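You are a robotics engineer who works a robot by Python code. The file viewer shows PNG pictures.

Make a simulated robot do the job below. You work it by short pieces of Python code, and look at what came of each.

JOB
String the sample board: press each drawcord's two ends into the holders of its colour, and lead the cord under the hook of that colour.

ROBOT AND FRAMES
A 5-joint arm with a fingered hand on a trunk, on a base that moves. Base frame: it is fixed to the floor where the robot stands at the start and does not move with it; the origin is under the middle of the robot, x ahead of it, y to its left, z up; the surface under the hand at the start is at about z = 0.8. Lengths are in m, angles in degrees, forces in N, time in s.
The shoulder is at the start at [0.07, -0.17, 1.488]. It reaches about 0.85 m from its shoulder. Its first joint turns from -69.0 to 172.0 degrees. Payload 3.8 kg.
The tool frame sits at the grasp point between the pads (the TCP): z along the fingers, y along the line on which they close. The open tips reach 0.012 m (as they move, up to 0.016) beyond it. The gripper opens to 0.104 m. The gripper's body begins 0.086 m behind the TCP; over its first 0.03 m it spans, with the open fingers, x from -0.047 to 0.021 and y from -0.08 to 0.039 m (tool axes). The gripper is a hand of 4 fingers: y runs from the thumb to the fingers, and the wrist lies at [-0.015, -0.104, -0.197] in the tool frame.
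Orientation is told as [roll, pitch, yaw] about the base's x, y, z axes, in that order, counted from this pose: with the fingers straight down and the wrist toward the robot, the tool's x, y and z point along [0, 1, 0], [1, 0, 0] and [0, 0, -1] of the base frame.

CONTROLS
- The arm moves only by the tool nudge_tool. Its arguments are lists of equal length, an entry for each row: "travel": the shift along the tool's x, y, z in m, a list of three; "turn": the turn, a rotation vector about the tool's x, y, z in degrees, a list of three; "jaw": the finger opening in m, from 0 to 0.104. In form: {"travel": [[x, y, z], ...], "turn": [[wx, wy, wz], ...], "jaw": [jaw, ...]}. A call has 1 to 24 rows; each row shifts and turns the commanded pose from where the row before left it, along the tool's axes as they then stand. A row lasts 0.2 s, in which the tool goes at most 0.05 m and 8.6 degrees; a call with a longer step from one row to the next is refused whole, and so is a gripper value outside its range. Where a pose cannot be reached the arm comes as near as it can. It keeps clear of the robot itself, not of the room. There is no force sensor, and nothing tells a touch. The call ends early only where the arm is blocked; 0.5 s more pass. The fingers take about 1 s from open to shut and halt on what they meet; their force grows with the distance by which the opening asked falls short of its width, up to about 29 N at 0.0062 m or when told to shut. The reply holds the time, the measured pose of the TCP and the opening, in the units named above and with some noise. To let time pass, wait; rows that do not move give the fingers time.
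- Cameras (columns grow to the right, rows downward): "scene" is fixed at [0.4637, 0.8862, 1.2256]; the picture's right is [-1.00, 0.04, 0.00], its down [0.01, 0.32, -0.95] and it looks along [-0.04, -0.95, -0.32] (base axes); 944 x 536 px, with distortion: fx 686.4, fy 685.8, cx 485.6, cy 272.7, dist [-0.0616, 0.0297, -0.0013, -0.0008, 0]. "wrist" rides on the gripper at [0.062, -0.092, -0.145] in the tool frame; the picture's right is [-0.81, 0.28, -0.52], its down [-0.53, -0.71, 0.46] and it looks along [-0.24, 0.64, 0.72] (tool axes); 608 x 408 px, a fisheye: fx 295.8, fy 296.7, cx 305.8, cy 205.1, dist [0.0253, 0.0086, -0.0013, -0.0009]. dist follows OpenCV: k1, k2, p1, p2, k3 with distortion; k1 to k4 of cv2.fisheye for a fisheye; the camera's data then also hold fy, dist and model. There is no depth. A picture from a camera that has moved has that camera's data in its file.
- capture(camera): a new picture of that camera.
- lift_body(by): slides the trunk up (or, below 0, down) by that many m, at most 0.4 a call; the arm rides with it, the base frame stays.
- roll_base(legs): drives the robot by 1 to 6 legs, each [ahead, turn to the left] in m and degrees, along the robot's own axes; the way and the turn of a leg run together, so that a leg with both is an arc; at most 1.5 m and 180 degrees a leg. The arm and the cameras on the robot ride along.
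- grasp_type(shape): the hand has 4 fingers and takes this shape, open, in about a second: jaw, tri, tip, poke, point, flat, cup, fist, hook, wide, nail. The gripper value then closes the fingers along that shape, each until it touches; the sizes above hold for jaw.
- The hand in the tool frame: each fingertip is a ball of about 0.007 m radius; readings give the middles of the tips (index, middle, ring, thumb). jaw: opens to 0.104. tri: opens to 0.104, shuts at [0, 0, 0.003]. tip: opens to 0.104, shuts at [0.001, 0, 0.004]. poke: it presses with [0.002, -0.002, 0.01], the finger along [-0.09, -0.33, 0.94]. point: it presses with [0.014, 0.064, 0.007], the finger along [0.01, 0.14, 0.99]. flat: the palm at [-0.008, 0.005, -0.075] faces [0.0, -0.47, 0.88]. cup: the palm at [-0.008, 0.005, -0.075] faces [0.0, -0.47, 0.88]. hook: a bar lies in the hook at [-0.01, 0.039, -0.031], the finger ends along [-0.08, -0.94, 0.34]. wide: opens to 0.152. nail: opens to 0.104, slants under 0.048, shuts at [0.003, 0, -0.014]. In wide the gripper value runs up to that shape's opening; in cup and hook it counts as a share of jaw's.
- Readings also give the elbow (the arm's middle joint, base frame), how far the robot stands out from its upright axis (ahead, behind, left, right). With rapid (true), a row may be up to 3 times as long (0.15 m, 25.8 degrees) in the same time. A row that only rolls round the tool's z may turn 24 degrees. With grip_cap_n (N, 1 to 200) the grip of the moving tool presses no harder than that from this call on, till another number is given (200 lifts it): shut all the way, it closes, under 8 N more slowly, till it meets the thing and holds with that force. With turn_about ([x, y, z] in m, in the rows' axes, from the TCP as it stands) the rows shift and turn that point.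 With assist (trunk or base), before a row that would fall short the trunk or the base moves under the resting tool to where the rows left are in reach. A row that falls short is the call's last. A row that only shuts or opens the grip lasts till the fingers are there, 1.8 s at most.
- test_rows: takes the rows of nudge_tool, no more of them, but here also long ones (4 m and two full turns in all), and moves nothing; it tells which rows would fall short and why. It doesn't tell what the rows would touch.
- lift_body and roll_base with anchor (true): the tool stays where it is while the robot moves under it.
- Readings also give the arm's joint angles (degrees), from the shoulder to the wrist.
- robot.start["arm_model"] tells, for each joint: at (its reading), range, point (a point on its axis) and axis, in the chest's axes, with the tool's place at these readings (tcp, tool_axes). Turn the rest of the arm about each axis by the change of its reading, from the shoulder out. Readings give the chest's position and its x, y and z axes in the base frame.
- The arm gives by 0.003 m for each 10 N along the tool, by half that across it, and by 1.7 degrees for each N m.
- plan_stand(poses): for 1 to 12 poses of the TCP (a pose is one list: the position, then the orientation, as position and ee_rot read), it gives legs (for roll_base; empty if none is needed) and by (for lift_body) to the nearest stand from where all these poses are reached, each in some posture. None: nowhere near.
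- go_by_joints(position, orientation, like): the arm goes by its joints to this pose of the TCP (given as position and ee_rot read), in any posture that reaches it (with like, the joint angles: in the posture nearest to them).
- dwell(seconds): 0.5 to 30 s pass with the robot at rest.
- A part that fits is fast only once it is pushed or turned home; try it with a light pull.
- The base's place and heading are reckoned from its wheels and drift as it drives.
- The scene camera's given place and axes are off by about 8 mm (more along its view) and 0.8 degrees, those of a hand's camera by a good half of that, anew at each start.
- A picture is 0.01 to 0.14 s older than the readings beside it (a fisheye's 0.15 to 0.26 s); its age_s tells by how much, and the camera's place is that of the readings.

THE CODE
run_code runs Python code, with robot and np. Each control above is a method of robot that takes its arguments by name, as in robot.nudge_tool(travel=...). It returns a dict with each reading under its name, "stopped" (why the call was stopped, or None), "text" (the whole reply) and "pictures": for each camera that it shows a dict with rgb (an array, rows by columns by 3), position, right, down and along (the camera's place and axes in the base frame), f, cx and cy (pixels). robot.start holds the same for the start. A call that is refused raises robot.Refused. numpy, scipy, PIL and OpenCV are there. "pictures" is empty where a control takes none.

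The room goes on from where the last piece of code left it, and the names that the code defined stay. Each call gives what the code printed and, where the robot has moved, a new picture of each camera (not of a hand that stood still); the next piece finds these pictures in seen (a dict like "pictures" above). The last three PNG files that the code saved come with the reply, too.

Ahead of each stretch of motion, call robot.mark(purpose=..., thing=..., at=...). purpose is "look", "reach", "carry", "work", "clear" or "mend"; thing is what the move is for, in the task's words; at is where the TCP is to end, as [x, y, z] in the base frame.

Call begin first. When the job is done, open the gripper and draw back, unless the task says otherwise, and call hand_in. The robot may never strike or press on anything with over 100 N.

Request:
begin()

```text
The code runs in /workdir/runs/start0.
clock: 0.0
position: [0.3496, -0.5616, 1.0392]
ee_rot: [0.1, 0.0, 0.0]
gripper_width: 0.1039
shape: jaw
fingertips: [[0.0056, 0.0585, 0.003], [-0.0111, 0.0591, 0.0033], [-0.0281, 0.0583, -0.0002], [-0.0002, -0.0589, 0.002]]
joint angles: [-53.0, 88.6, 0.0, 82.2, 0.0, 7.8, 88.6]
elbow: [0.0826, -0.5096, 1.4605]
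trunk travel left (down, up): [-0.94, 0.0]
robot x, y, heading: [-0.0013, -0.0012, 0.1]
stands out: [0.427, 0.272, 0.309, 0.617]
chest position: [-0.0005, -0.0005, 1.488]
chest axes: [[1.0, 0.0, 0.0], [0.0, 1.0, 0.0003], [0.0, -0.0003, 1.0]]
at 0 s; pictures: scene, wrist
```

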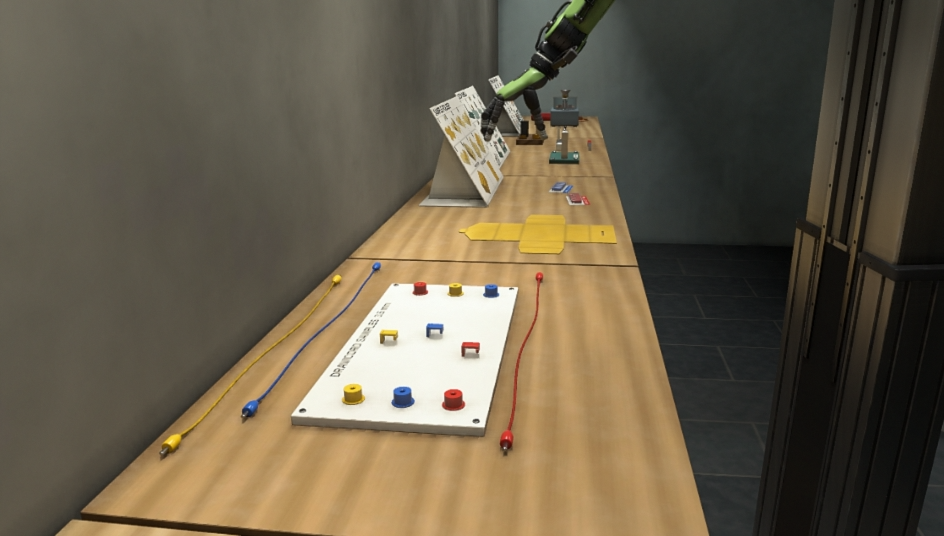

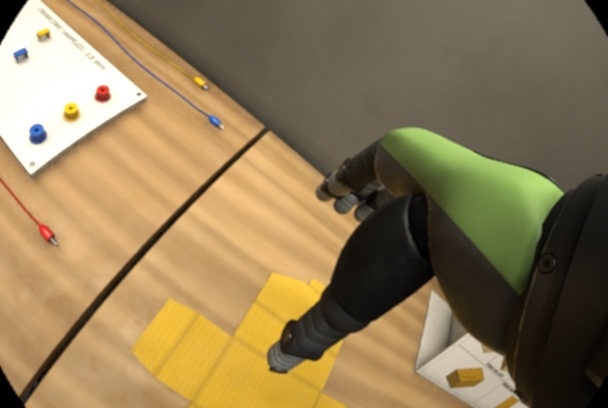

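```python
import json
from PIL import Image
s=robot.start
for k,v in s.items():
    if k!='pictures': print(k, v)
for c,p in s['pictures'].items():
    print(c,{k:(v if k!='rgb' else v.shape) for k,v in p.items()})
im=Image.fromarray(s['pictures']['scene']['rgb'])
im.crop((140,240,580,480)).resize((1760,960),Image.LANCZOS).save('a.png')
im=Image.fromarray(s['pictures']['wrist']['rgb'])
im.crop((0,0,300,270)).resize((1200,1080),Image.LANCZOS).save('b.png')
```

```text
stopped None
text clock: 0.0
position: [0.3496, -0.5616, 1.0392]
ee_rot: [0.1, 0.0, 0.0]
gripper_width: 0.1039
shape: jaw
fingertips: [[0.0056, 0.0585, 0.003], [-0.0111, 0.0591, 0.0033], [-0.0281, 0.0583, -0.0002], [-0.0002, -0.0589, 0.002]]
joint angles: [-53.0, 88.6, 0.0, 82.2, 0.0, 7.8, 88.6]
elbow: [0.0826, -0.5096, 1.4605]
trunk travel left (down, up): [-0.94, 0.0]
robot x, y, heading: [-0.0013, -0.0012, 0.1]
stands out: [0.427, 0.272, 0.309, 0.617]
chest position: [-0.0005, -0.0005, 1.488]
chest axes: [[1.0, 0.0, 0.0], [0.0, 1.0, 0.0003], [0.0, -0.0003, 1.0]]
clock 0.0
position [0.3496, -0.5616, 1.0392]
ee_rot [0.1, 0.0, 0.0]
gripper_width 0.1039
shape jaw
fingertips [[0.0056, 0.0585, 0.003], [-0.0111, 0.0591, 0.0033], [-0.0281, 0.0583, -0.0002], [-0.0002, -0.0589, 0.002]]
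joint angles [-53.0, 88.6, 0.0, 82.2, 0.0, 7.8, 88.6]
elbow [0.0826, -0.5096, 1.4605]
trunk travel left (down, up) [-0.94, 0.0]
robot x, y, heading [-0.0013, -0.0012, 0.1]
stands out [0.427, 0.272, 0.309, 0.617]
chest position [-0.0005, -0.0005, 1.488]
chest axes [[1.0, 0.0, 0.0], [0.0, 1.0, 0.0003], [0.0, -0.0003, 1.0]]
arm_model {'at': [-53.01, 88.58, 0.0, 82.19, 0.0, 7.84, 88.58], 'range': [[-66.0, 170.0], [-23.0, 147.0], [0.0, 0.0], [2.0, 144.0], [0.0, 0.0], [-115.0, 115.0], [-172.0, 172.0]], 'point': [[0.07, -0.1, 0.0001], [0.07, -0.1691, 0.0001], [0.068, -0.2709, -0.0014], [0.0811, -0.5086, -0.0285], [0.1319, -0.5502, -0.0977], [0.2463, -0.5765, -0.2506], [0.2794, -0.5765, -0.2946]], 'axis': [[0.0, -1.0, 0.0003], [-0.6016, 0.0002, 0.7988], [0.0, 0.0, 0.0], [0.7985, -0.0246, 0.6015], [0.0, 0.0, 0.0], [0.7985, -0.0246, 0.6015], [0.6016, 0.0003, -0.7988]], 'slides': [False, False, False, False, False, False, False], 'tcp': [0.3507, -0.5614, -0.4479], 'tool_axes': [[-0.0003, 1.0, 0.0001], [1.0, 0.0003, -0.0002], [-0.0002, 0.0001, -1.0]]}
scene {'position': array([0.4637, 0.8862, 1.2256]), 'right': array([-0.9992,  0.0402,  0.    ]), 'down': array([ 0.0127,  0.3156, -0.9488]), 'along': array([-0.0381, -0.948 , -0.3158]), 'f': 686.4, 'cx': 485.6, 'cy': 272.7, 'fy': 685.8, 'dist': array([-0.0616,  0.0297, -0.0013, -0.0008,  0.    ]), 'model': 'radial', 'age_s': 0.036, 'rgb': (536, 944, 3)}
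wrist {'position': array([ 0.2588, -0.5005,  1.1836]), 'right': array([ 0.2766, -0.8107,  0.5159]), 'down': array([-0.7133, -0.533 , -0.4552]), 'along': array([ 0.644 , -0.2421, -0.7256]), 'f': 295.8, 'cx': 305.8, 'cy': 205.1, 'fy': 296.7, 'dist': array([ 0.0253,  0.0086, -0.0013, -0.0009]), 'model': 'fisheye', 'age_s': 0.2, 'rgb': (408, 608, 3)}
at 0 s; pictures: a.png, b.png
```

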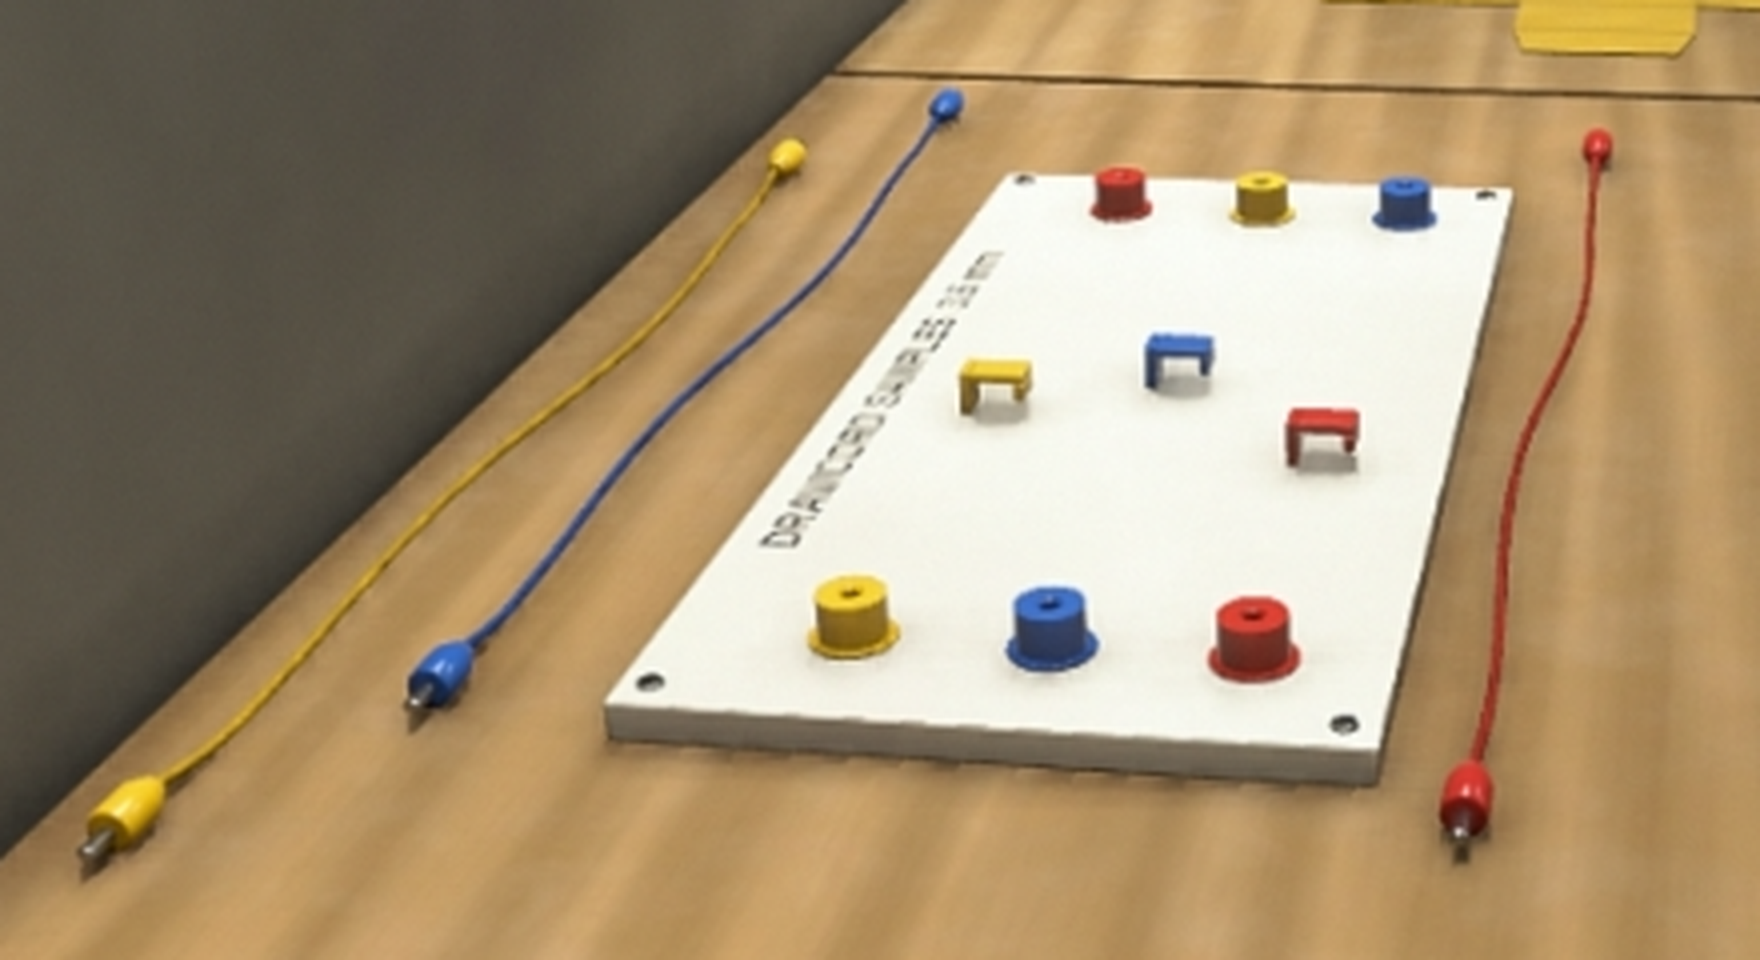

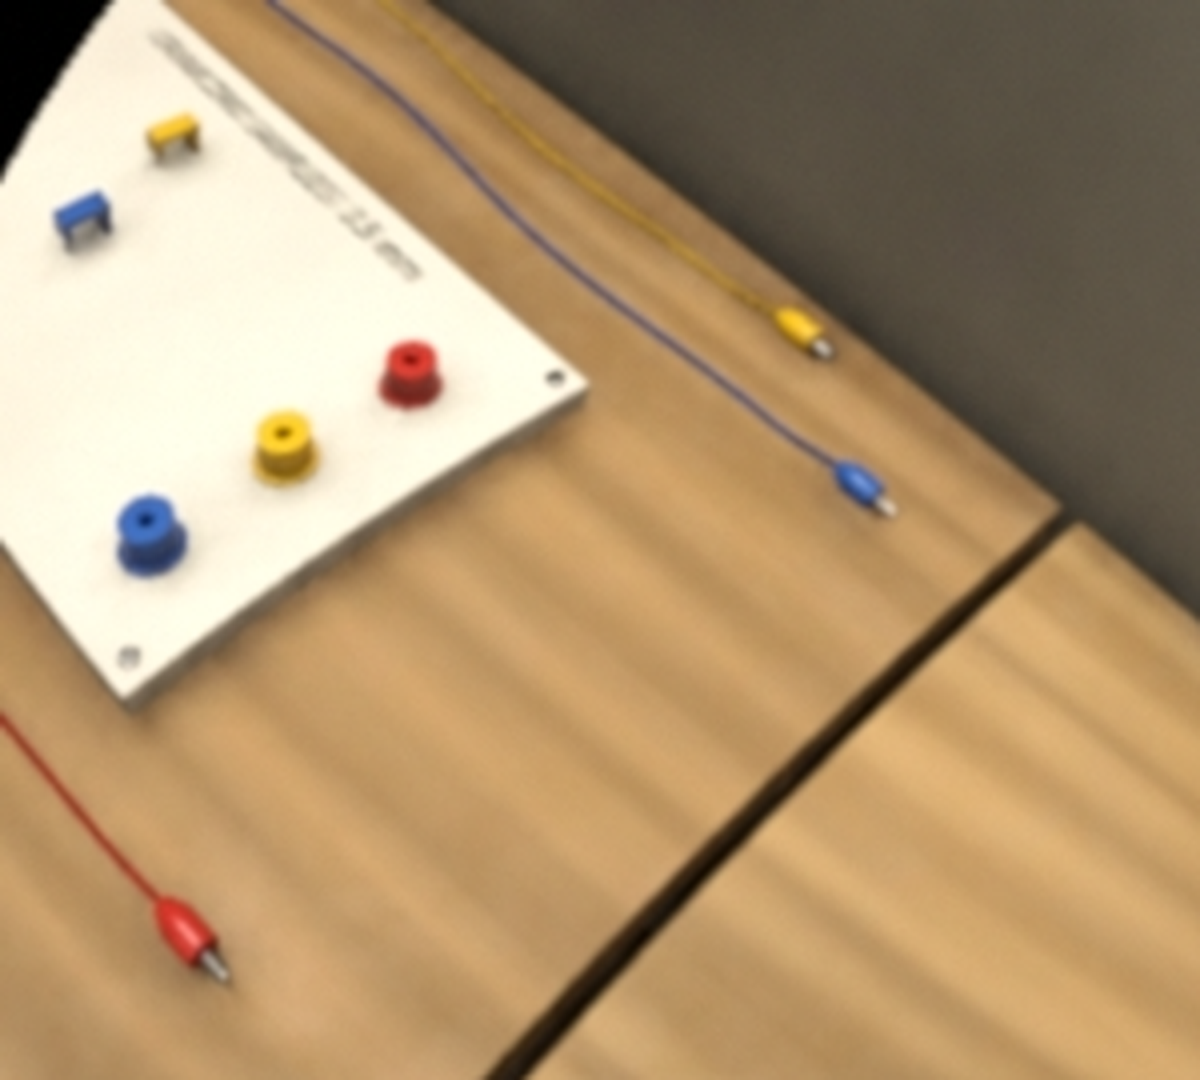

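```python
import cv2
from scipy.spatial.transform import Rotation as Rot
from scipy.optimize import least_squares
def Kof(p): return np.array([[p['f'],0,p['cx']],[0,p['fy'],p['cy']],[0,0,1.]])
def Rof(p): return np.array([p['right'],p['down'],p['along']]).T
def ray(p,uv):
    uv=np.array(uv,float).reshape(-1,1,2)
    if p['model']=='fisheye': n=cv2.fisheye.undistortPoints(uv,Kof(p),np.array(p['dist'],float))
    else: n=cv2.undistortPoints(uv,Kof(p),np.array(p['dist'],float))
    n=n.reshape(-1,2); d=np.c_[n,np.ones(len(n))]@Rof(p).T
    d/=np.linalg.norm(d,axis=1)[:,None]
    return d[0] if len(d)==1 else d
def proj(p,X):
    X=np.array(X,float).reshape(-1,3); c=(X-p['position'])@Rof(p)
    if p['model']=='fisheye':
        r=np.hypot(c[:,0],c[:,1]); th=np.arctan2(r,c[:,2]); k=p['dist']
        td=th*(1+k[0]*th**2+k[1]*th**4+k[2]*th**6+k[3]*th**8)
        u=np.c_[p['f']*td*c[:,0]/r+p['cx'],p['fy']*td*c[:,1]/r+p['cy']]
    else:
        u=cv2.projectPoints(c,np.zeros(3),np.zeros(3),Kof(p),np.array(p['dist'],float))[0].reshape(-1,2)
    return u[0] if len(u)==1 else u
def onz(p,uv,z):
    d=ray(p,uv); return p['position']+d*(z-p['position'][2])/d[2]
def tri(obs):
    A=np.zeros((3,3));b=np.zeros(3)
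    for p,uv in obs:
        d=ray(p,uv);M=np.eye(3)-np.outer(d,d);A+=M;b+=M@p['position']
    X=np.linalg.solve(A,b)
    return X,[np.round(proj(p,X)-uv,1) for p,uv in obs]
np.set_printoptions(precision=4,suppress=True,linewidth=160)
S0=s['pictures']['scene'];W0=s['pictures']['wrist']
sc=lambda x,y:(140+(x+.5)/4-.5,240+(y+.5)/4-.5)
wc=lambda x,y:((x+.5)/4-.5,(y+.5)/4-.5)
pairs={'redR':((1121,175),(410,359)),'yelR':((1262,181),(283,432)),'bluR':((1405,185),(146,520)),'scr1':((1023,179),(555,377)),'scr2':((1486,194),(129,657)),
'yhook':((996,366),(173,128)),'bhook':((1181,340),(82,208)),'yplug':((787,157),(800,327)),'bplug':((946,104),(859,484)),'rplug':((1598,146),(185,931))}
for k,(a,b) in pairs.items(): print(k,*tri([(S0,sc(*a)),(W0,wc(*b))]))
for k,a,z in [('yelL',(851,592),.83),('bluL',(1050,603),.83),('redL',(1253,613),.83),('rhook',(1323,414),.83),('yp',(127,808),.807),('bp',(441,674),.807),('rp',(1467,797),.807),('c1',(607,703),.812),('c2',(1379,748),.812),('c3',(1512,188),.812),('c4',(1008,174),.812)]:
    print(k,onz(S0,sc(*a),z))
```

```text
redR [ 0.5341 -0.2388  0.8341] [array([-1.1, -0.7]), array([-0.9,  1. ])]
yelR [ 0.4735 -0.2295  0.8337] [array([-1.3, -0.7]), array([-1.1,  1.2])]
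bluR [ 0.4125 -0.2206  0.8339] [array([-1.4, -0.5]), array([-1.3,  1.2])]
scr1 [ 0.5807 -0.2796  0.819 ] [array([-1.1, -0.9]), array([-1. ,  1.1])]
scr2 [ 0.3758 -0.2485  0.8191] [array([-1.5, -0.4]), array([-1.5,  1.4])]
yhook [ 0.5684 -0.033   0.8329] [array([-0.9, -0.6]), array([-0.5,  0.5])]
bhook [ 0.5026 -0.0534  0.8335] [array([-1.2, -0.6]), array([-0.8,  0.7])]
yplug [ 0.6962 -0.3346  0.8134] [array([-1.5, -1.5]), array([-1.3,  1.5])]
bplug [ 0.6302 -0.4109  0.8134] [array([-1.2, -1.1]), array([-1.2,  1.3])]
rplug [ 0.318  -0.3293  0.8131] [array([-2. , -0.3]), array([-2.1,  2.2])]
yelL [0.5957 0.1352 0.83  ]
bluL [0.5346 0.1443 0.83  ]
redL [0.4734 0.1528 0.83  ]
rhook [0.4497 0.0091 0.83  ]
yp [0.7883 0.2147 0.807 ]
bp [0.7211 0.1411 0.807 ]
rp [0.4136 0.2202 0.807 ]
c1 [0.664  0.1685 0.812 ]
c2 [0.4375 0.2013 0.812 ]
c3 [ 0.3594 -0.2737  0.812 ]
c4 [ 0.5877 -0.3019  0.812 ]
at 0 s; pictures: none, as the robot has not moved
```

```python
def cap(cam,n=1):
    acc=None;ps=[]
    for i in range(n):
        r=robot.capture(camera=cam);p=r['pictures'][cam];ps.append(p)
        acc=p['rgb'].astype(float) if acc is None else acc+p['rgb']
    q=dict(ps[-1]);q['rgb']=np.clip(acc/n+.5,0,255).astype(np.uint8)
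    q['position']=np.mean([p['position'] for p in ps],0)
    Rm=Rot.from_matrix([Rof(p) for p in ps]).mean().as_matrix()
    q['right'],q['down'],q['along']=Rm.T
    q['r']=r
    return q
r=robot.capture(camera='scene');print(r['text']);print(r.keys())
S1=cap('scene',8);W1=cap('wrist',8)
print(robot.capture(camera='scene')['text'])
def crop(p,cx,cy,h,k,w=None):
    w=w or h
    im=Image.fromarray(p['rgb']).crop((int(cx-w),int(cy-h),int(cx+w),int(cy+h)))
    return im.resize((2*w*k,2*h*k),Image.BICUBIC)
def sheet(ims,cols,name):
    w=max(i.width for i in ims);h=max(i.height for i in ims);rows=(len(ims)+cols-1)//cols
    o=Image.new('RGB',(w*cols,h*rows))
    for n,i in enumerate(ims):o.paste(i,((n%cols)*w,(n//cols)*h))
    o.save(name)
sheet([crop(S1,*c,20,12) for c in [(171,445),(249,410),(506,441),(389,336),(470,349),(453,399)]],3,'a.png')
Image.fromarray(S1['rgb']).resize((1888,1072),Image.LANCZOS).save('b.png')
for uv in [(707,535),(638,266),(615,176),(347,258),(82,512),(430,180)]: print(uv,onz(S1,uv,0.806))
print(onz(W1,(266,128),.806))
```

```text
taken
dict_keys(['stopped', 'text', 'taken', 'pictures'])
taken
(707, 535) [0.2426 0.3885 0.806 ]
(638, 266) [ 0.1067 -0.4032  0.806 ]
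(615, 176) [-0.0651 -1.3888  0.806 ]
(347, 258) [ 0.6962 -0.4811  0.806 ]
(82, 512) [0.827 0.336 0.806]
(430, 180) [ 0.5558 -1.3384  0.806 ]
[ 0.7039 -0.4937  0.806 ]
at 0 s; pictures: a.png, b.png
```

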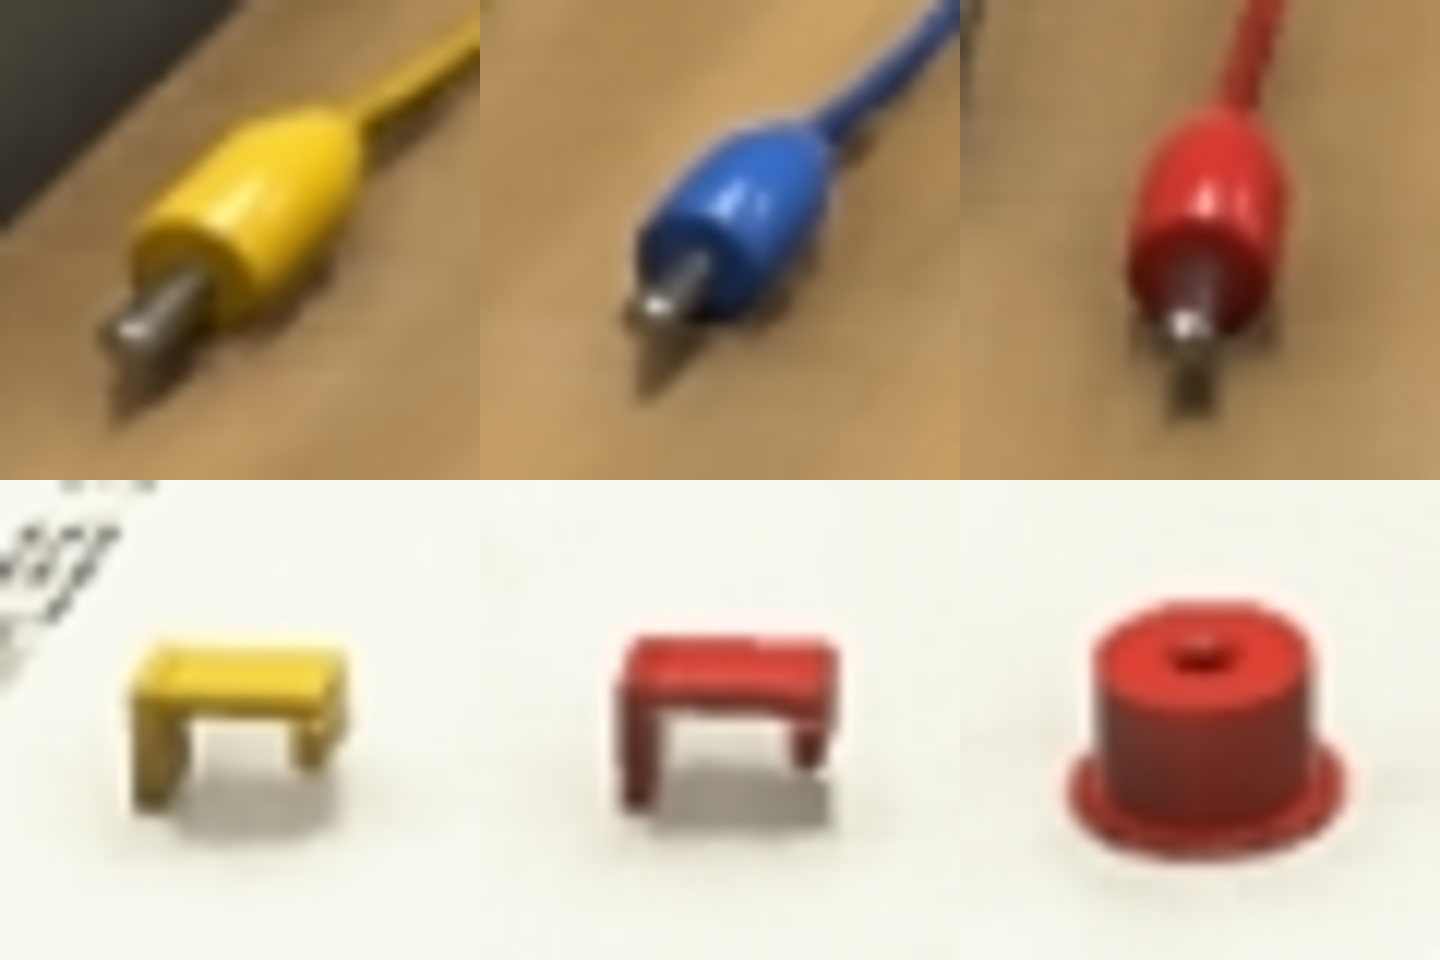

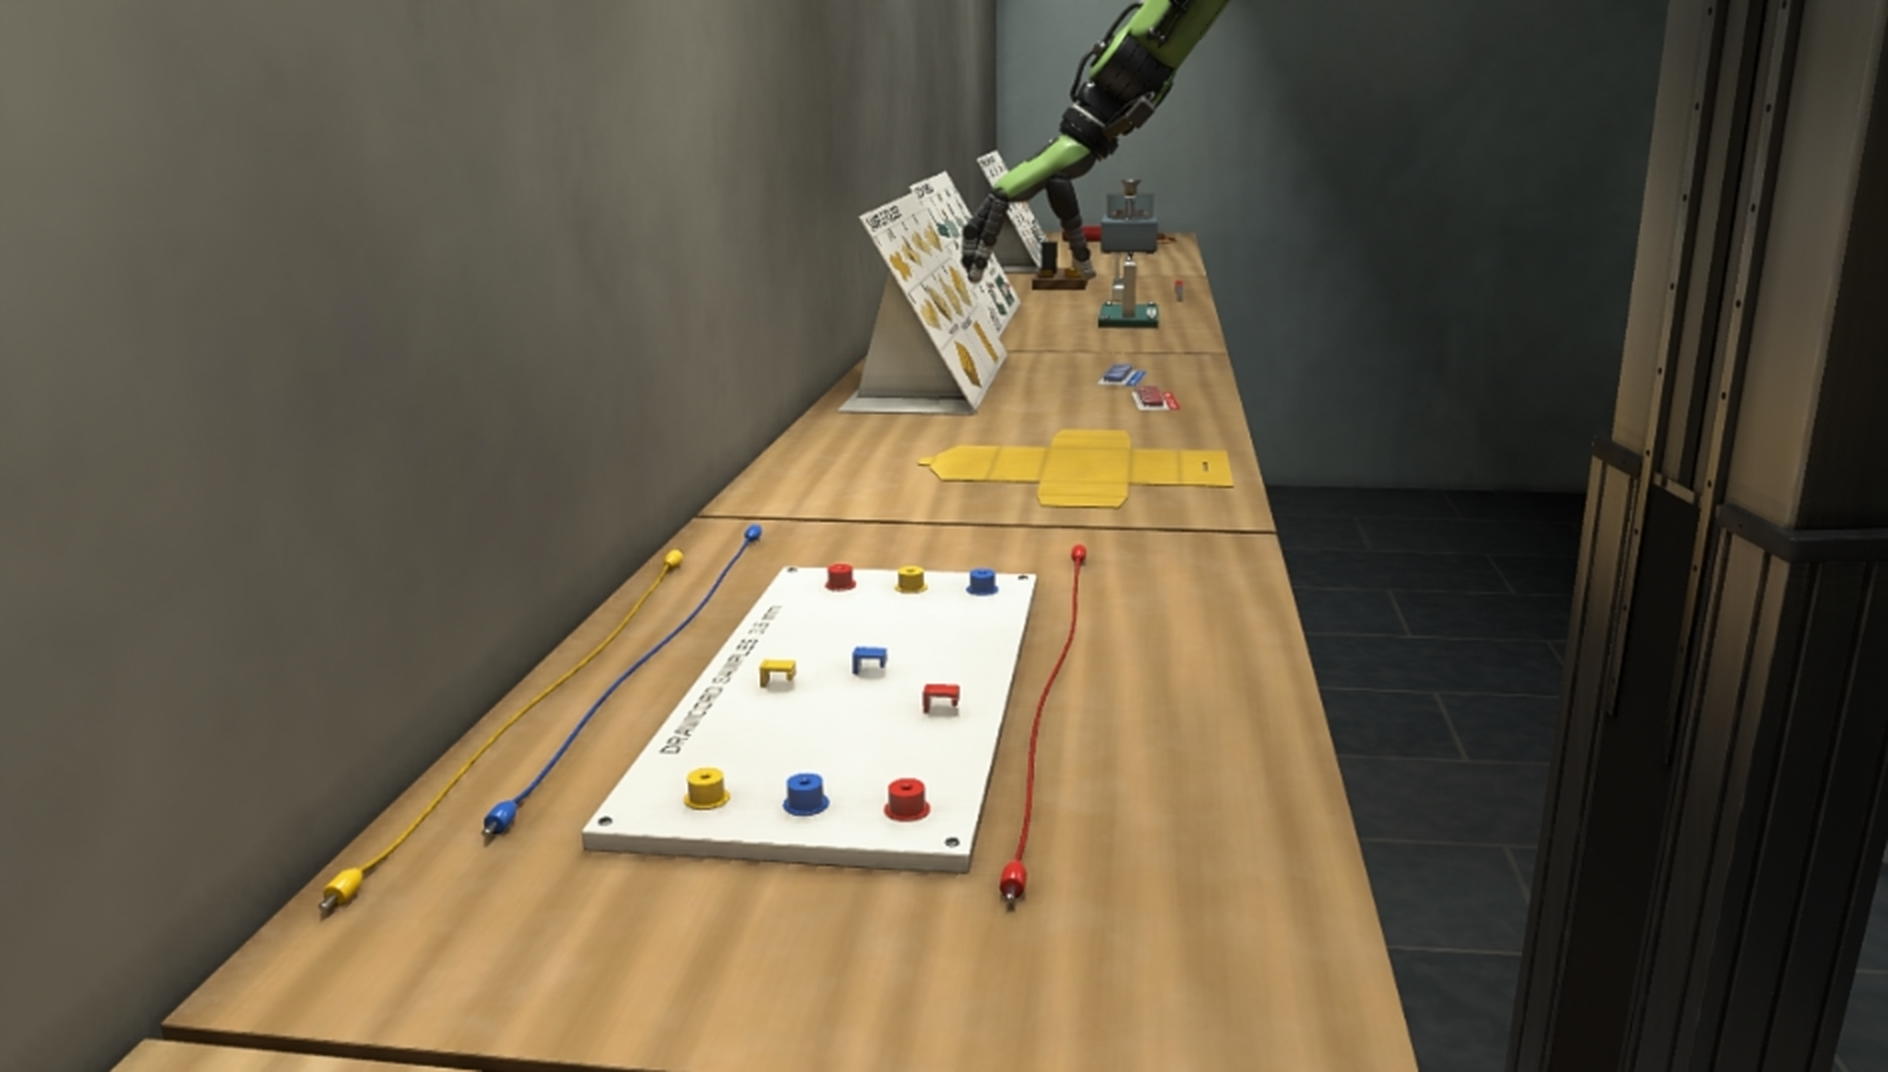

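```python
AM=s['arm_model'];JI=[0,1,3,5,6]
q0=np.array(AM['at'])[JI];PT=np.array(AM['point'])[JI];AX=np.array(AM['axis'])[JI];AX/=np.linalg.norm(AX,axis=1)[:,None]
RG=np.array(AM['range'])[JI]
T0=np.array(AM['tcp']);R0=Rot.from_matrix(np.array(AM['tool_axes']).T).as_matrix()
RD=np.array([[0,1,0],[1,0,0],[0,0,-1.]]).T
def rod(a,t):
    K=np.array([[0,-a[2],a[1]],[a[2],0,-a[0]],[-a[1],a[0],0]]);return np.eye(3)+np.sin(t)*K+(1-np.cos(t))*K@K
def Rz(d): return rod([0,0,1],np.radians(d))
def fk(q,h=1.488,base=(0,0,0),full=False):
    R=Rz(base[2]);t=np.array([base[0]-0.0005,base[1]-0.0005,h]);pts=[];axs=[]
    for i in range(5):
        pts.append(R@PT[i]+t);axs.append(R@AX[i])
        Ri=rod(AX[i],np.radians(q[i]-q0[i]));t=t+R@(PT[i]-Ri@PT[i]);R=R@Ri
    if full: return R@T0+t,R@R0,np.array(pts),np.array(axs)
    return R@T0+t,R@R0
def e2R(e): return Rot.from_euler('xyz',e,degrees=True).as_matrix()@RD
def R2e(R): return Rot.from_matrix(R@RD.T).as_euler('xyz',degrees=True)
def rv(R): return Rot.from_matrix(R).as_rotvec()
def ik6(P,R,q,h,base=(0,0,0),hr=(1.0,1.488),it=60):
    x=np.r_[q,h].astype(float)
    for k in range(it):
        p,r,pts,axs=fk(x[:5],x[5],base,True)
        e=np.r_[P-p,0.2*rv(R@r.T)]
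        if np.linalg.norm(e)<1e-5:break
        J=np.zeros((6,6));J[:3,:5]=np.cross(axs,p-pts).T;J[3:,:5]=0.2*axs.T;J[2,5]=1
        d=np.linalg.solve(J.T@J+1e-5*np.eye(6),J.T@e);d*=min(1,0.4/np.abs(d).max())
        x[:5]+=np.degrees(d[:5]);x[5]+=d[5]
        x[:5]=np.clip(x[:5],RG[:,0],RG[:,1]);x[5]=np.clip(x[5],*hr)
    return x,np.linalg.norm(e)
rng=np.random.default_rng(0)
def allik(P,R,base=(0,0,0),n=8,hr=(0.9,1.488)):
    out=[]
    for i in range(n):
        q=[rng.uniform(-40,80),rng.uniform(0,90),rng.uniform(30,110),rng.uniform(-60,60),rng.uniform(-120,120)]
        x,e=ik6(P,R,q,rng.uniform(1.1,1.45),base,hr,40)
        if e<1e-4 and not any(np.abs(x-o)[:5].max()<2 for o in out):out.append(x)
    return out
print(fk(q0))
def pickR(d,a,sg,tilt=0):
    # d: horizontal pin direction; pin in tool = (sg*sin a,0,cos a)
    d=np.array(d,float);d/=np.linalg.norm(d);up=np.array([0,0,1.]);a=np.radians(a)
    z=d*np.cos(a)-up*np.sin(a);x=sg*(d*np.sin(a)+up*np.cos(a));y=np.cross(z,x)
    return rod(d,np.radians(tilt))@np.array([x,y,z]).T
def insR(yaw,a,sg):
    # yaw: heading of the fingers' horizontal part
    d=np.array([np.cos(np.radians(yaw)),np.sin(np.radians(yaw)),0]);dn=np.array([0,0,-1.]);a=np.radians(a)
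    z=dn*np.cos(a)+d*np.sin(a);x=sg*(dn*np.sin(a)-d*np.cos(a));y=np.cross(z,x)
    return np.array([x,y,z]).T
PL={'yR':([.696,-.335,.813],[-.1,-1,0]),'bR':([.630,-.411,.813],[-.1,-1,0]),'rR':([.318,-.329,.813],[-.15,-1,0]),
    'yL':([.783,.22,.813],[.17,1,0]),'bL':([.717,.148,.813],[.17,1,0]),'rL':([.414,.226,.813],[.17,1,0])}
import time;t=time.time()
for k,(P,d) in PL.items():
    for sg in (1,-1):
        for a in (45,60):
            for tl in (-15,0,15):
                o=allik(np.array(P),pickR(d,a,sg,tl),n=5)
                if o:print(k,sg,a,tl,[np.round(x,2) for x in o])
print(time.time()-t)
```

```text
(array([ 0.3502, -0.5619,  1.0401]), array([[-0.0003,  1.    , -0.0002],
       [ 1.    ,  0.0003,  0.0001],
       [ 0.0001, -0.0002, -1.    ]]))
5.339841842651367
at 0 s; pictures: none, as the robot has not moved
```

```python
P,R=fk([10,30,70,10,40],1.3);print(P,R2e(R),allik(P,R))
p,r,pts,axs=fk([0,0,0,0,0],1.488,full=True);print(p,r,pts,axs,sep='\n')
p,r,pts,axs=fk([0,0,90,0,0],1.488,full=True);print(p,r,pts,axs,sep='\n')
J7t=R0.T@AX[4];WT=R0.T@(PT[3]-T0);print(J7t,WT)
def ikw(W,h,base=(0,0,0),q=None):
    # wrist position -> q1,q2,q4
    q=np.array(q if q is not None else [10,20,70.])
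    f=lambda q:fk([*q,0,0],h,base,True)[2][3]-W
    o=least_squares(f,q,bounds=(RG[:3,0],RG[:3,1]));return o.x,np.linalg.norm(o.fun)
for W in [(.5,-.3,.95),(.5,-.17,.95),(.4,0,.95),(.4,.1,.95),(.25,-.2,.95),(.4,-.4,.95)]:
    for h in (1.1,1.2,1.3,1.4,1.48):
        q,e=ikw(np.array(W),h);print(W,h,np.round(q),round(e,3),np.round(fk([*q,0,0],h,full=True)[3][3],2))
```

```text
[ 0.6429 -0.3999  0.9268] [ 17.5903 -53.0238 -18.9528] [array([10.0071, 29.9876, 69.9635, 10.0303, 39.9871,  1.3002]), array([ 8.137 , 36.2725, 85.2679, -3.7053, 46.3541,  1.223 ])]
[ 0.0341 -0.1547  0.6446]
[[ 0.0001  0.7986 -0.6019]
 [ 1.     -0.0002 -0.0002]
 [-0.0002 -0.6019 -0.7986]]
[[ 0.0695 -0.1005  1.4881]
 [ 0.0695 -0.1696  1.4881]
 [ 0.0991 -0.1697  1.1485]
 [ 0.0694 -0.1698  0.865 ]
 [ 0.0694 -0.1698  0.81  ]]
[[ 0.     -1.      0.0003]
 [-1.     -0.      0.0001]
 [-0.0001 -1.      0.0003]
 [-0.0001 -1.      0.0003]
 [-0.0001 -0.0002 -1.    ]]
[ 0.6029 -0.1546  1.0835]
[[-0.      0.6019  0.7986]
 [ 1.      0.0002 -0.0002]
 [-0.0003  0.7986 -0.6019]]
[[ 0.0695 -0.1005  1.4881]
 [ 0.0695 -0.1696  1.4881]
 [ 0.0991 -0.1697  1.1485]
 [ 0.3825 -0.1697  1.1189]
 [ 0.4376 -0.1697  1.1188]]
[[ 0.     -1.      0.0003]
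 [-1.     -0.      0.0001]
 [-0.0001 -1.      0.0003]
 [-0.0001 -1.      0.0003]
 [ 1.      0.0001 -0.0001]]
[0.     0.6018 0.7987] [-0.015  -0.1044 -0.1973]
(0.5, -0.3, 0.95) 1.1 [27. 22. 93.] 0.0 [-0.17 -0.93  0.33]
(0.5, -0.3, 0.95) 1.2 [22. 18. 81.] 0.0 [-0.12 -0.95  0.29]
(0.5, -0.3, 0.95) 1.3 [23. 15. 60.] 0.0 [-0.1  -0.97  0.24]
(0.5, -0.3, 0.95) 1.4 [39. 12. 11.] 0.01 [-0.13 -0.98  0.16]
(0.5, -0.3, 0.95) 1.48 [34. 11. 11.] 0.069 [-0.11 -0.98  0.16]
(0.5, -0.17, 0.95) 1.1 [27.  0. 98.] 0.0 [-0. -1.  0.]
(0.5, -0.17, 0.95) 1.2 [21.  0. 86.] 0.0 [-0. -1.  0.]
(0.5, -0.17, 0.95) 1.3 [21.  0. 66.] 0.0 [-0. -1.  0.]
(0.5, -0.17, 0.95) 1.4 [34.  0. 22.] 0.0 [-0. -1.  0.]
(0.5, -0.17, 0.95) 1.48 [34.  0. 11.] 0.057 [-0. -1.  0.]
(0.4, 0, 0.95) 1.1 [ 15. -23. 110.] 0.071 [ 0.1  -0.92 -0.38]
(0.4, 0, 0.95) 1.2 [  7. -23.  98.] 0.047 [ 0.05 -0.92 -0.39]
(0.4, 0, 0.95) 1.3 [  5. -23.  81.] 0.01 [ 0.03 -0.92 -0.39]
(0.4, 0, 0.95) 1.4 [ 11. -19.  53.] 0.0 [ 0.06 -0.95 -0.31]
(0.4, 0, 0.95) 1.48 [ 27. -15.  11.] 0.021 [ 0.12 -0.96 -0.23]
(0.4, 0.1, 0.95) 1.1 [ 21. -23.  95.] 0.159 [ 0.14 -0.92 -0.37]
(0.4, 0.1, 0.95) 1.2 [ 15. -23.  80.] 0.131 [ 0.1  -0.92 -0.38]
(0.4, 0.1, 0.95) 1.3 [ 16. -23.  56.] 0.089 [ 0.11 -0.92 -0.38]
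(0.4, 0.1, 0.95) 1.4 [ 35. -23.   2.] 0.031 [ 0.23 -0.92 -0.32]
(0.4, 0.1, 0.95) 1.48 [ 27. -23.  11.] 0.055 [ 0.18 -0.92 -0.35]
(0.25, -0.2, 0.95) 1.1 [-10.  15. 144.] 0.018 [ 0.05 -0.97  0.25]
(0.25, -0.2, 0.95) 1.2 [-21.  10. 132.] 0.0 [ 0.06 -0.98  0.17]
(0.25, -0.2, 0.95) 1.3 [-23.   7. 113.] 0.0 [ 0.05 -0.99  0.11]
(0.25, -0.2, 0.95) 1.4 [-18.   5.  89.] 0.0 [ 0.03 -1.    0.08]
(0.25, -0.2, 0.95) 1.48 [-10.   4.  64.] 0.0 [ 0.01 -1.    0.06]
(0.4, -0.4, 0.95) 1.1 [  7.  51. 105.] 0.0 [-0.09 -0.63  0.77]
(0.4, -0.4, 0.95) 1.2 [ 4. 40. 93.] 0.0 [-0.04 -0.76  0.65]
(0.4, -0.4, 0.95) 1.3 [ 6. 31. 74.] 0.0 [-0.05 -0.86  0.51]
(0.4, -0.4, 0.95) 1.4 [16. 24. 41.] 0.0 [-0.11 -0.92  0.39]
(0.4, -0.4, 0.95) 1.48 [27. 20. 11.] 0.04 [-0.16 -0.94  0.31]
at 0 s; pictures: none, as the robot has not moved
```

```python
# closed-form-ish: for a wrist point and trunk height, the arm plane normal
def wristsol(W,h,base):
    Wr=Rz(-base[2])@(W-np.array([base[0]-.0005,base[1]-.0005,h]))-PT[1]
    p,r,pts,axs=FK0
    d=np.linalg.norm(Wr)
    c=(d*d-L1*L1-L2*L2)/(2*L1*L2)
    if abs(c)>1:return []
    e=np.arccos(c); q4=np.degrees(e)+E0
    if not RG[2,0]<=q4<=RG[2,1]:return []
    v=U0+rod([0,-1,0],np.radians(q4))@F0
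    s2=Wr[1]/v[2]
    if abs(s2)>1:return []
    out=[]
    for q2 in (np.degrees(np.arcsin(s2)),180-np.degrees(np.arcsin(s2))):
        if not RG[1,0]<=q2<=RG[1,1]:continue
        v2=rod([-1,0,0],np.radians(q2))@v
        q1=np.degrees(np.arctan2(Wr[2],Wr[0])-np.arctan2(v2[2],v2[0]));q1=(q1+180)%360-180
        if RG[0,0]<=q1<=RG[0,1]:out.append((q1,q2,q4))
    return out
FK0=fk([0,0,0,0,0],1.488,full=True);U0=FK0[2][2]-FK0[2][1];F0=FK0[2][3]-FK0[2][2];L1=np.linalg.norm(U0);L2=np.linalg.norm(F0)
E0=np.degrees(np.arccos(U0@F0/L1/L2));R00=FK0[1]
def resid(P,R,h,base):
    # list of (out-of-plane angle deg, q)
    W=P+R@WT;out=[]
    for q1,q2,q4 in wristsol(W,h,base):
        Ra=Rz(base[2])@rod([0,-1,0],np.radians(q1))@rod([-1,0,0],np.radians(q2))@rod([0,-1,0],np.radians(q4))
        j=Ra.T@R@J7t;q6=np.degrees(np.arctan2(j[0],-j[2]))
        M=(Ra@rod([0,-1,0],np.radians(q6))).T@R@R00.T
        q7=-np.degrees(np.arctan2(M[1,0]-M[0,1],M[0,0]+M[1,1]))
        out.append((np.degrees(np.arcsin(j[1])),np.array([q1,q2,q4,q6,q7])))
    return out
P,R=fk([10,30,70,10,40],1.3,(0.02,0,12));print(resid(P,R,1.3,(0.02,0,12)))
def best(P,R,base,hs=np.arange(1.05,1.489,.02)):
    b=(99,None,None)
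    for h in hs:
        for e,q in resid(P,R,h,base):
            if abs(q[3])<110 and abs(q[4])<168 and q[2]>20 and q[1]>-21 and abs(e)<abs(b[0]):b=(e,h,q)
    return b
for k,(P,d) in PL.items():
    sg=1 if k[1]=='L' else -1
    for a in (50,65):
        row=[]
        for th in range(-50,61,10):
            b=best(np.array(P),pickR(d,a,sg),(0,0,th));row.append('%d:%s'%(th,'-' if b[1] is None else '%.0f'%b[0]))
        print(k,a,' '.join(row))
```

```text
[(np.float64(0.007041113636080471), array([ 9.9999, 30.0118, 70.0028,  9.9937, 39.9913]))]
yR 50 -50:- -40:- -30:- -20:-37 -10:-34 0:-30 10:-21 20:-9 30:0 40:-1 50:-0 60:-1
yR 65 -50:- -40:- -30:- -20:-22 -10:-19 0:-13 10:-3 20:-0 30:1 40:3 50:6 60:8
bR 50 -50:- -40:- -30:-31 -20:-29 -10:-25 0:-17 10:-4 20:-0 30:1 40:0 50:-1 60:-1
bR 65 -50:- -40:- -30:-17 -20:-14 -10:-8 0:0 10:0 20:-0 30:0 40:2 50:4 60:2
rR 50 -50:- -40:-18 -30:-22 -20:-27 -10:-31 0:-29 10:-26 20:-23 30:-20 40:-26 50:-29 60:-29
rR 65 -50:- -40:-9 -30:-11 -20:-14 -10:-10 0:-6 10:-7 20:-14 30:-21 40:-25 50:-27 60:-28
yL 50 -50:- -40:- -30:- -20:- -10:- 0:- 10:2 20:4 30:7 40:10 50:-1 60:0
yL 65 -50:- -40:- -30:- -20:- -10:- 0:- 10:- 20:-7 30:-3 40:0 50:4 60:7
bL 50 -50:- -40:- -30:- -20:- -10:- 0:3 10:4 20:9 30:10 40:-3 50:-4 60:5
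bL 65 -50:- -40:- -30:- -20:- -10:- 0:- 10:-6 20:-3 30:-0 40:2 50:3 60:4
rL 50 -50:- -40:- -30:- -20:- -10:- 0:- 10:- 20:-3 30:-7 40:-11 50:-16 60:-18
rL 65 -50:- -40:- -30:- -20:- -10:- 0:- 10:- 20:- 30:-19 40:-22 50:-24 60:-23
at 0 s; pictures: none, as the robot has not moved
```

```python
robot.mark(purpose='reach',thing='drawcord end',at=[0.35,-0.56,1.04])
r=robot.grasp_type(shape='tip');print(r['text'])
S2=cap('scene',6);W2=cap('wrist',4)
crop(S2,530,85,70,7).save('a.png')
Image.fromarray(W2['rgb']).resize((1216,816),Image.BICUBIC).save('b.png')
```

```text
clock: 0.9
position: [0.3496, -0.5617, 1.0392]
ee_rot: [0.1, 0.0, 0.0]
gripper_width: 0.1027
shape: tip
fingertips: [[0.0011, 0.0579, 0.0025], [-0.0093, -0.0041, -0.0416], [-0.0249, -0.0068, -0.05], [-0.0002, -0.0589, 0.002]]
joint angles: [-53.0, 88.6, 0.0, 82.2, 0.0, 7.8, 88.6]
elbow: [0.0826, -0.5096, 1.4605]
trunk travel left (down, up): [-0.94, 0.0]
robot x, y, heading: [-0.0013, -0.0012, 0.1]
stands out: [0.418, 0.272, 0.309, 0.617]
chest position: [-0.0005, -0.0005, 1.488]
chest axes: [[1.0, 0.0, 0.0], [0.0, 1.0, 0.0003], [0.0, -0.0003, 1.0]]
at 1 s; pictures: scene, wrist, a.png, b.png
```

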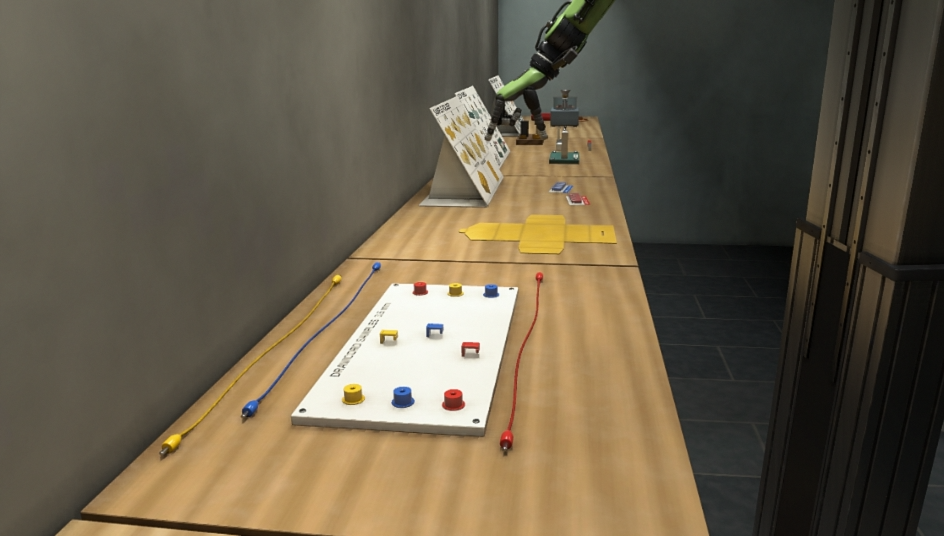

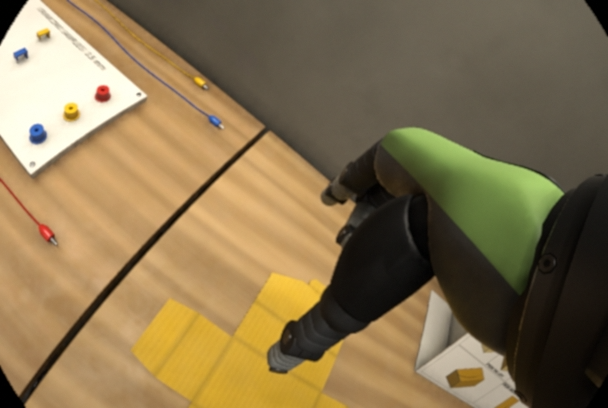

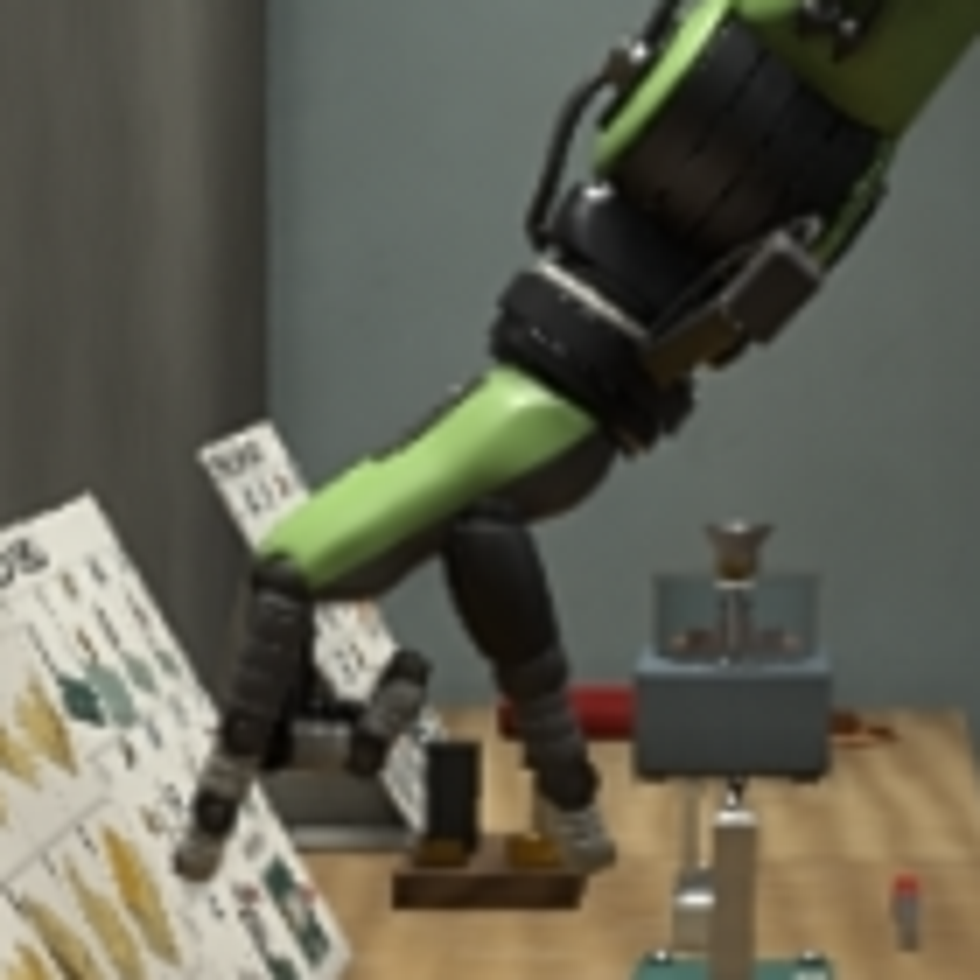

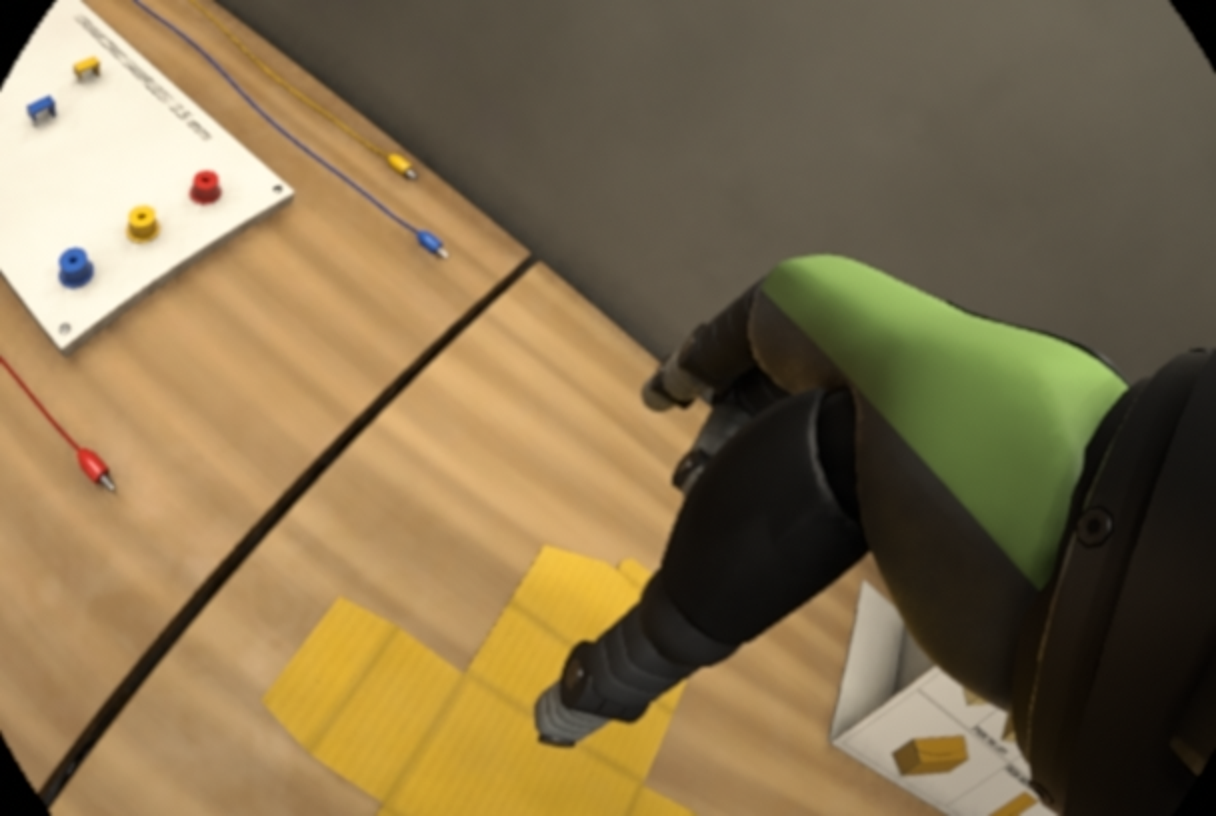

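```python
a_=S1['rgb'].astype(float)
im=np.clip(a_*3,0,255).astype(np.uint8)
Image.fromarray(im).resize((1888,1072),Image.LANCZOS).save('a.png')
for uv in [(650,243),(700,244),(790,246)]: print(uv,onz(S1,uv,0))
for v in (5,30,60): print(v,np.round(a_[v-3:v+3,492:505].mean((0,2))))
print(ray(S1,(498,5)),ray(S1,(498.5,60)))
```

```text
(650, 243) [-0.7811 -3.3621  0.    ]
(700, 244) [-1.103  -3.3263  0.    ]
(790, 246) [-1.6789 -3.2577  0.    ]
5 [69. 63. 62. 57. 53. 51. 70. 78. 79. 82. 87. 91. 94.]
30 [65. 62. 60. 57. 55. 54. 74. 83. 83. 86. 90. 93. 98.]
60 [57. 56. 55. 55. 52. 51. 71. 84. 84. 86. 90. 93. 96.]
[-0.0572 -0.9969  0.0533] [-0.0583 -0.9981 -0.0193]
at 1 s; pictures: a.png
```

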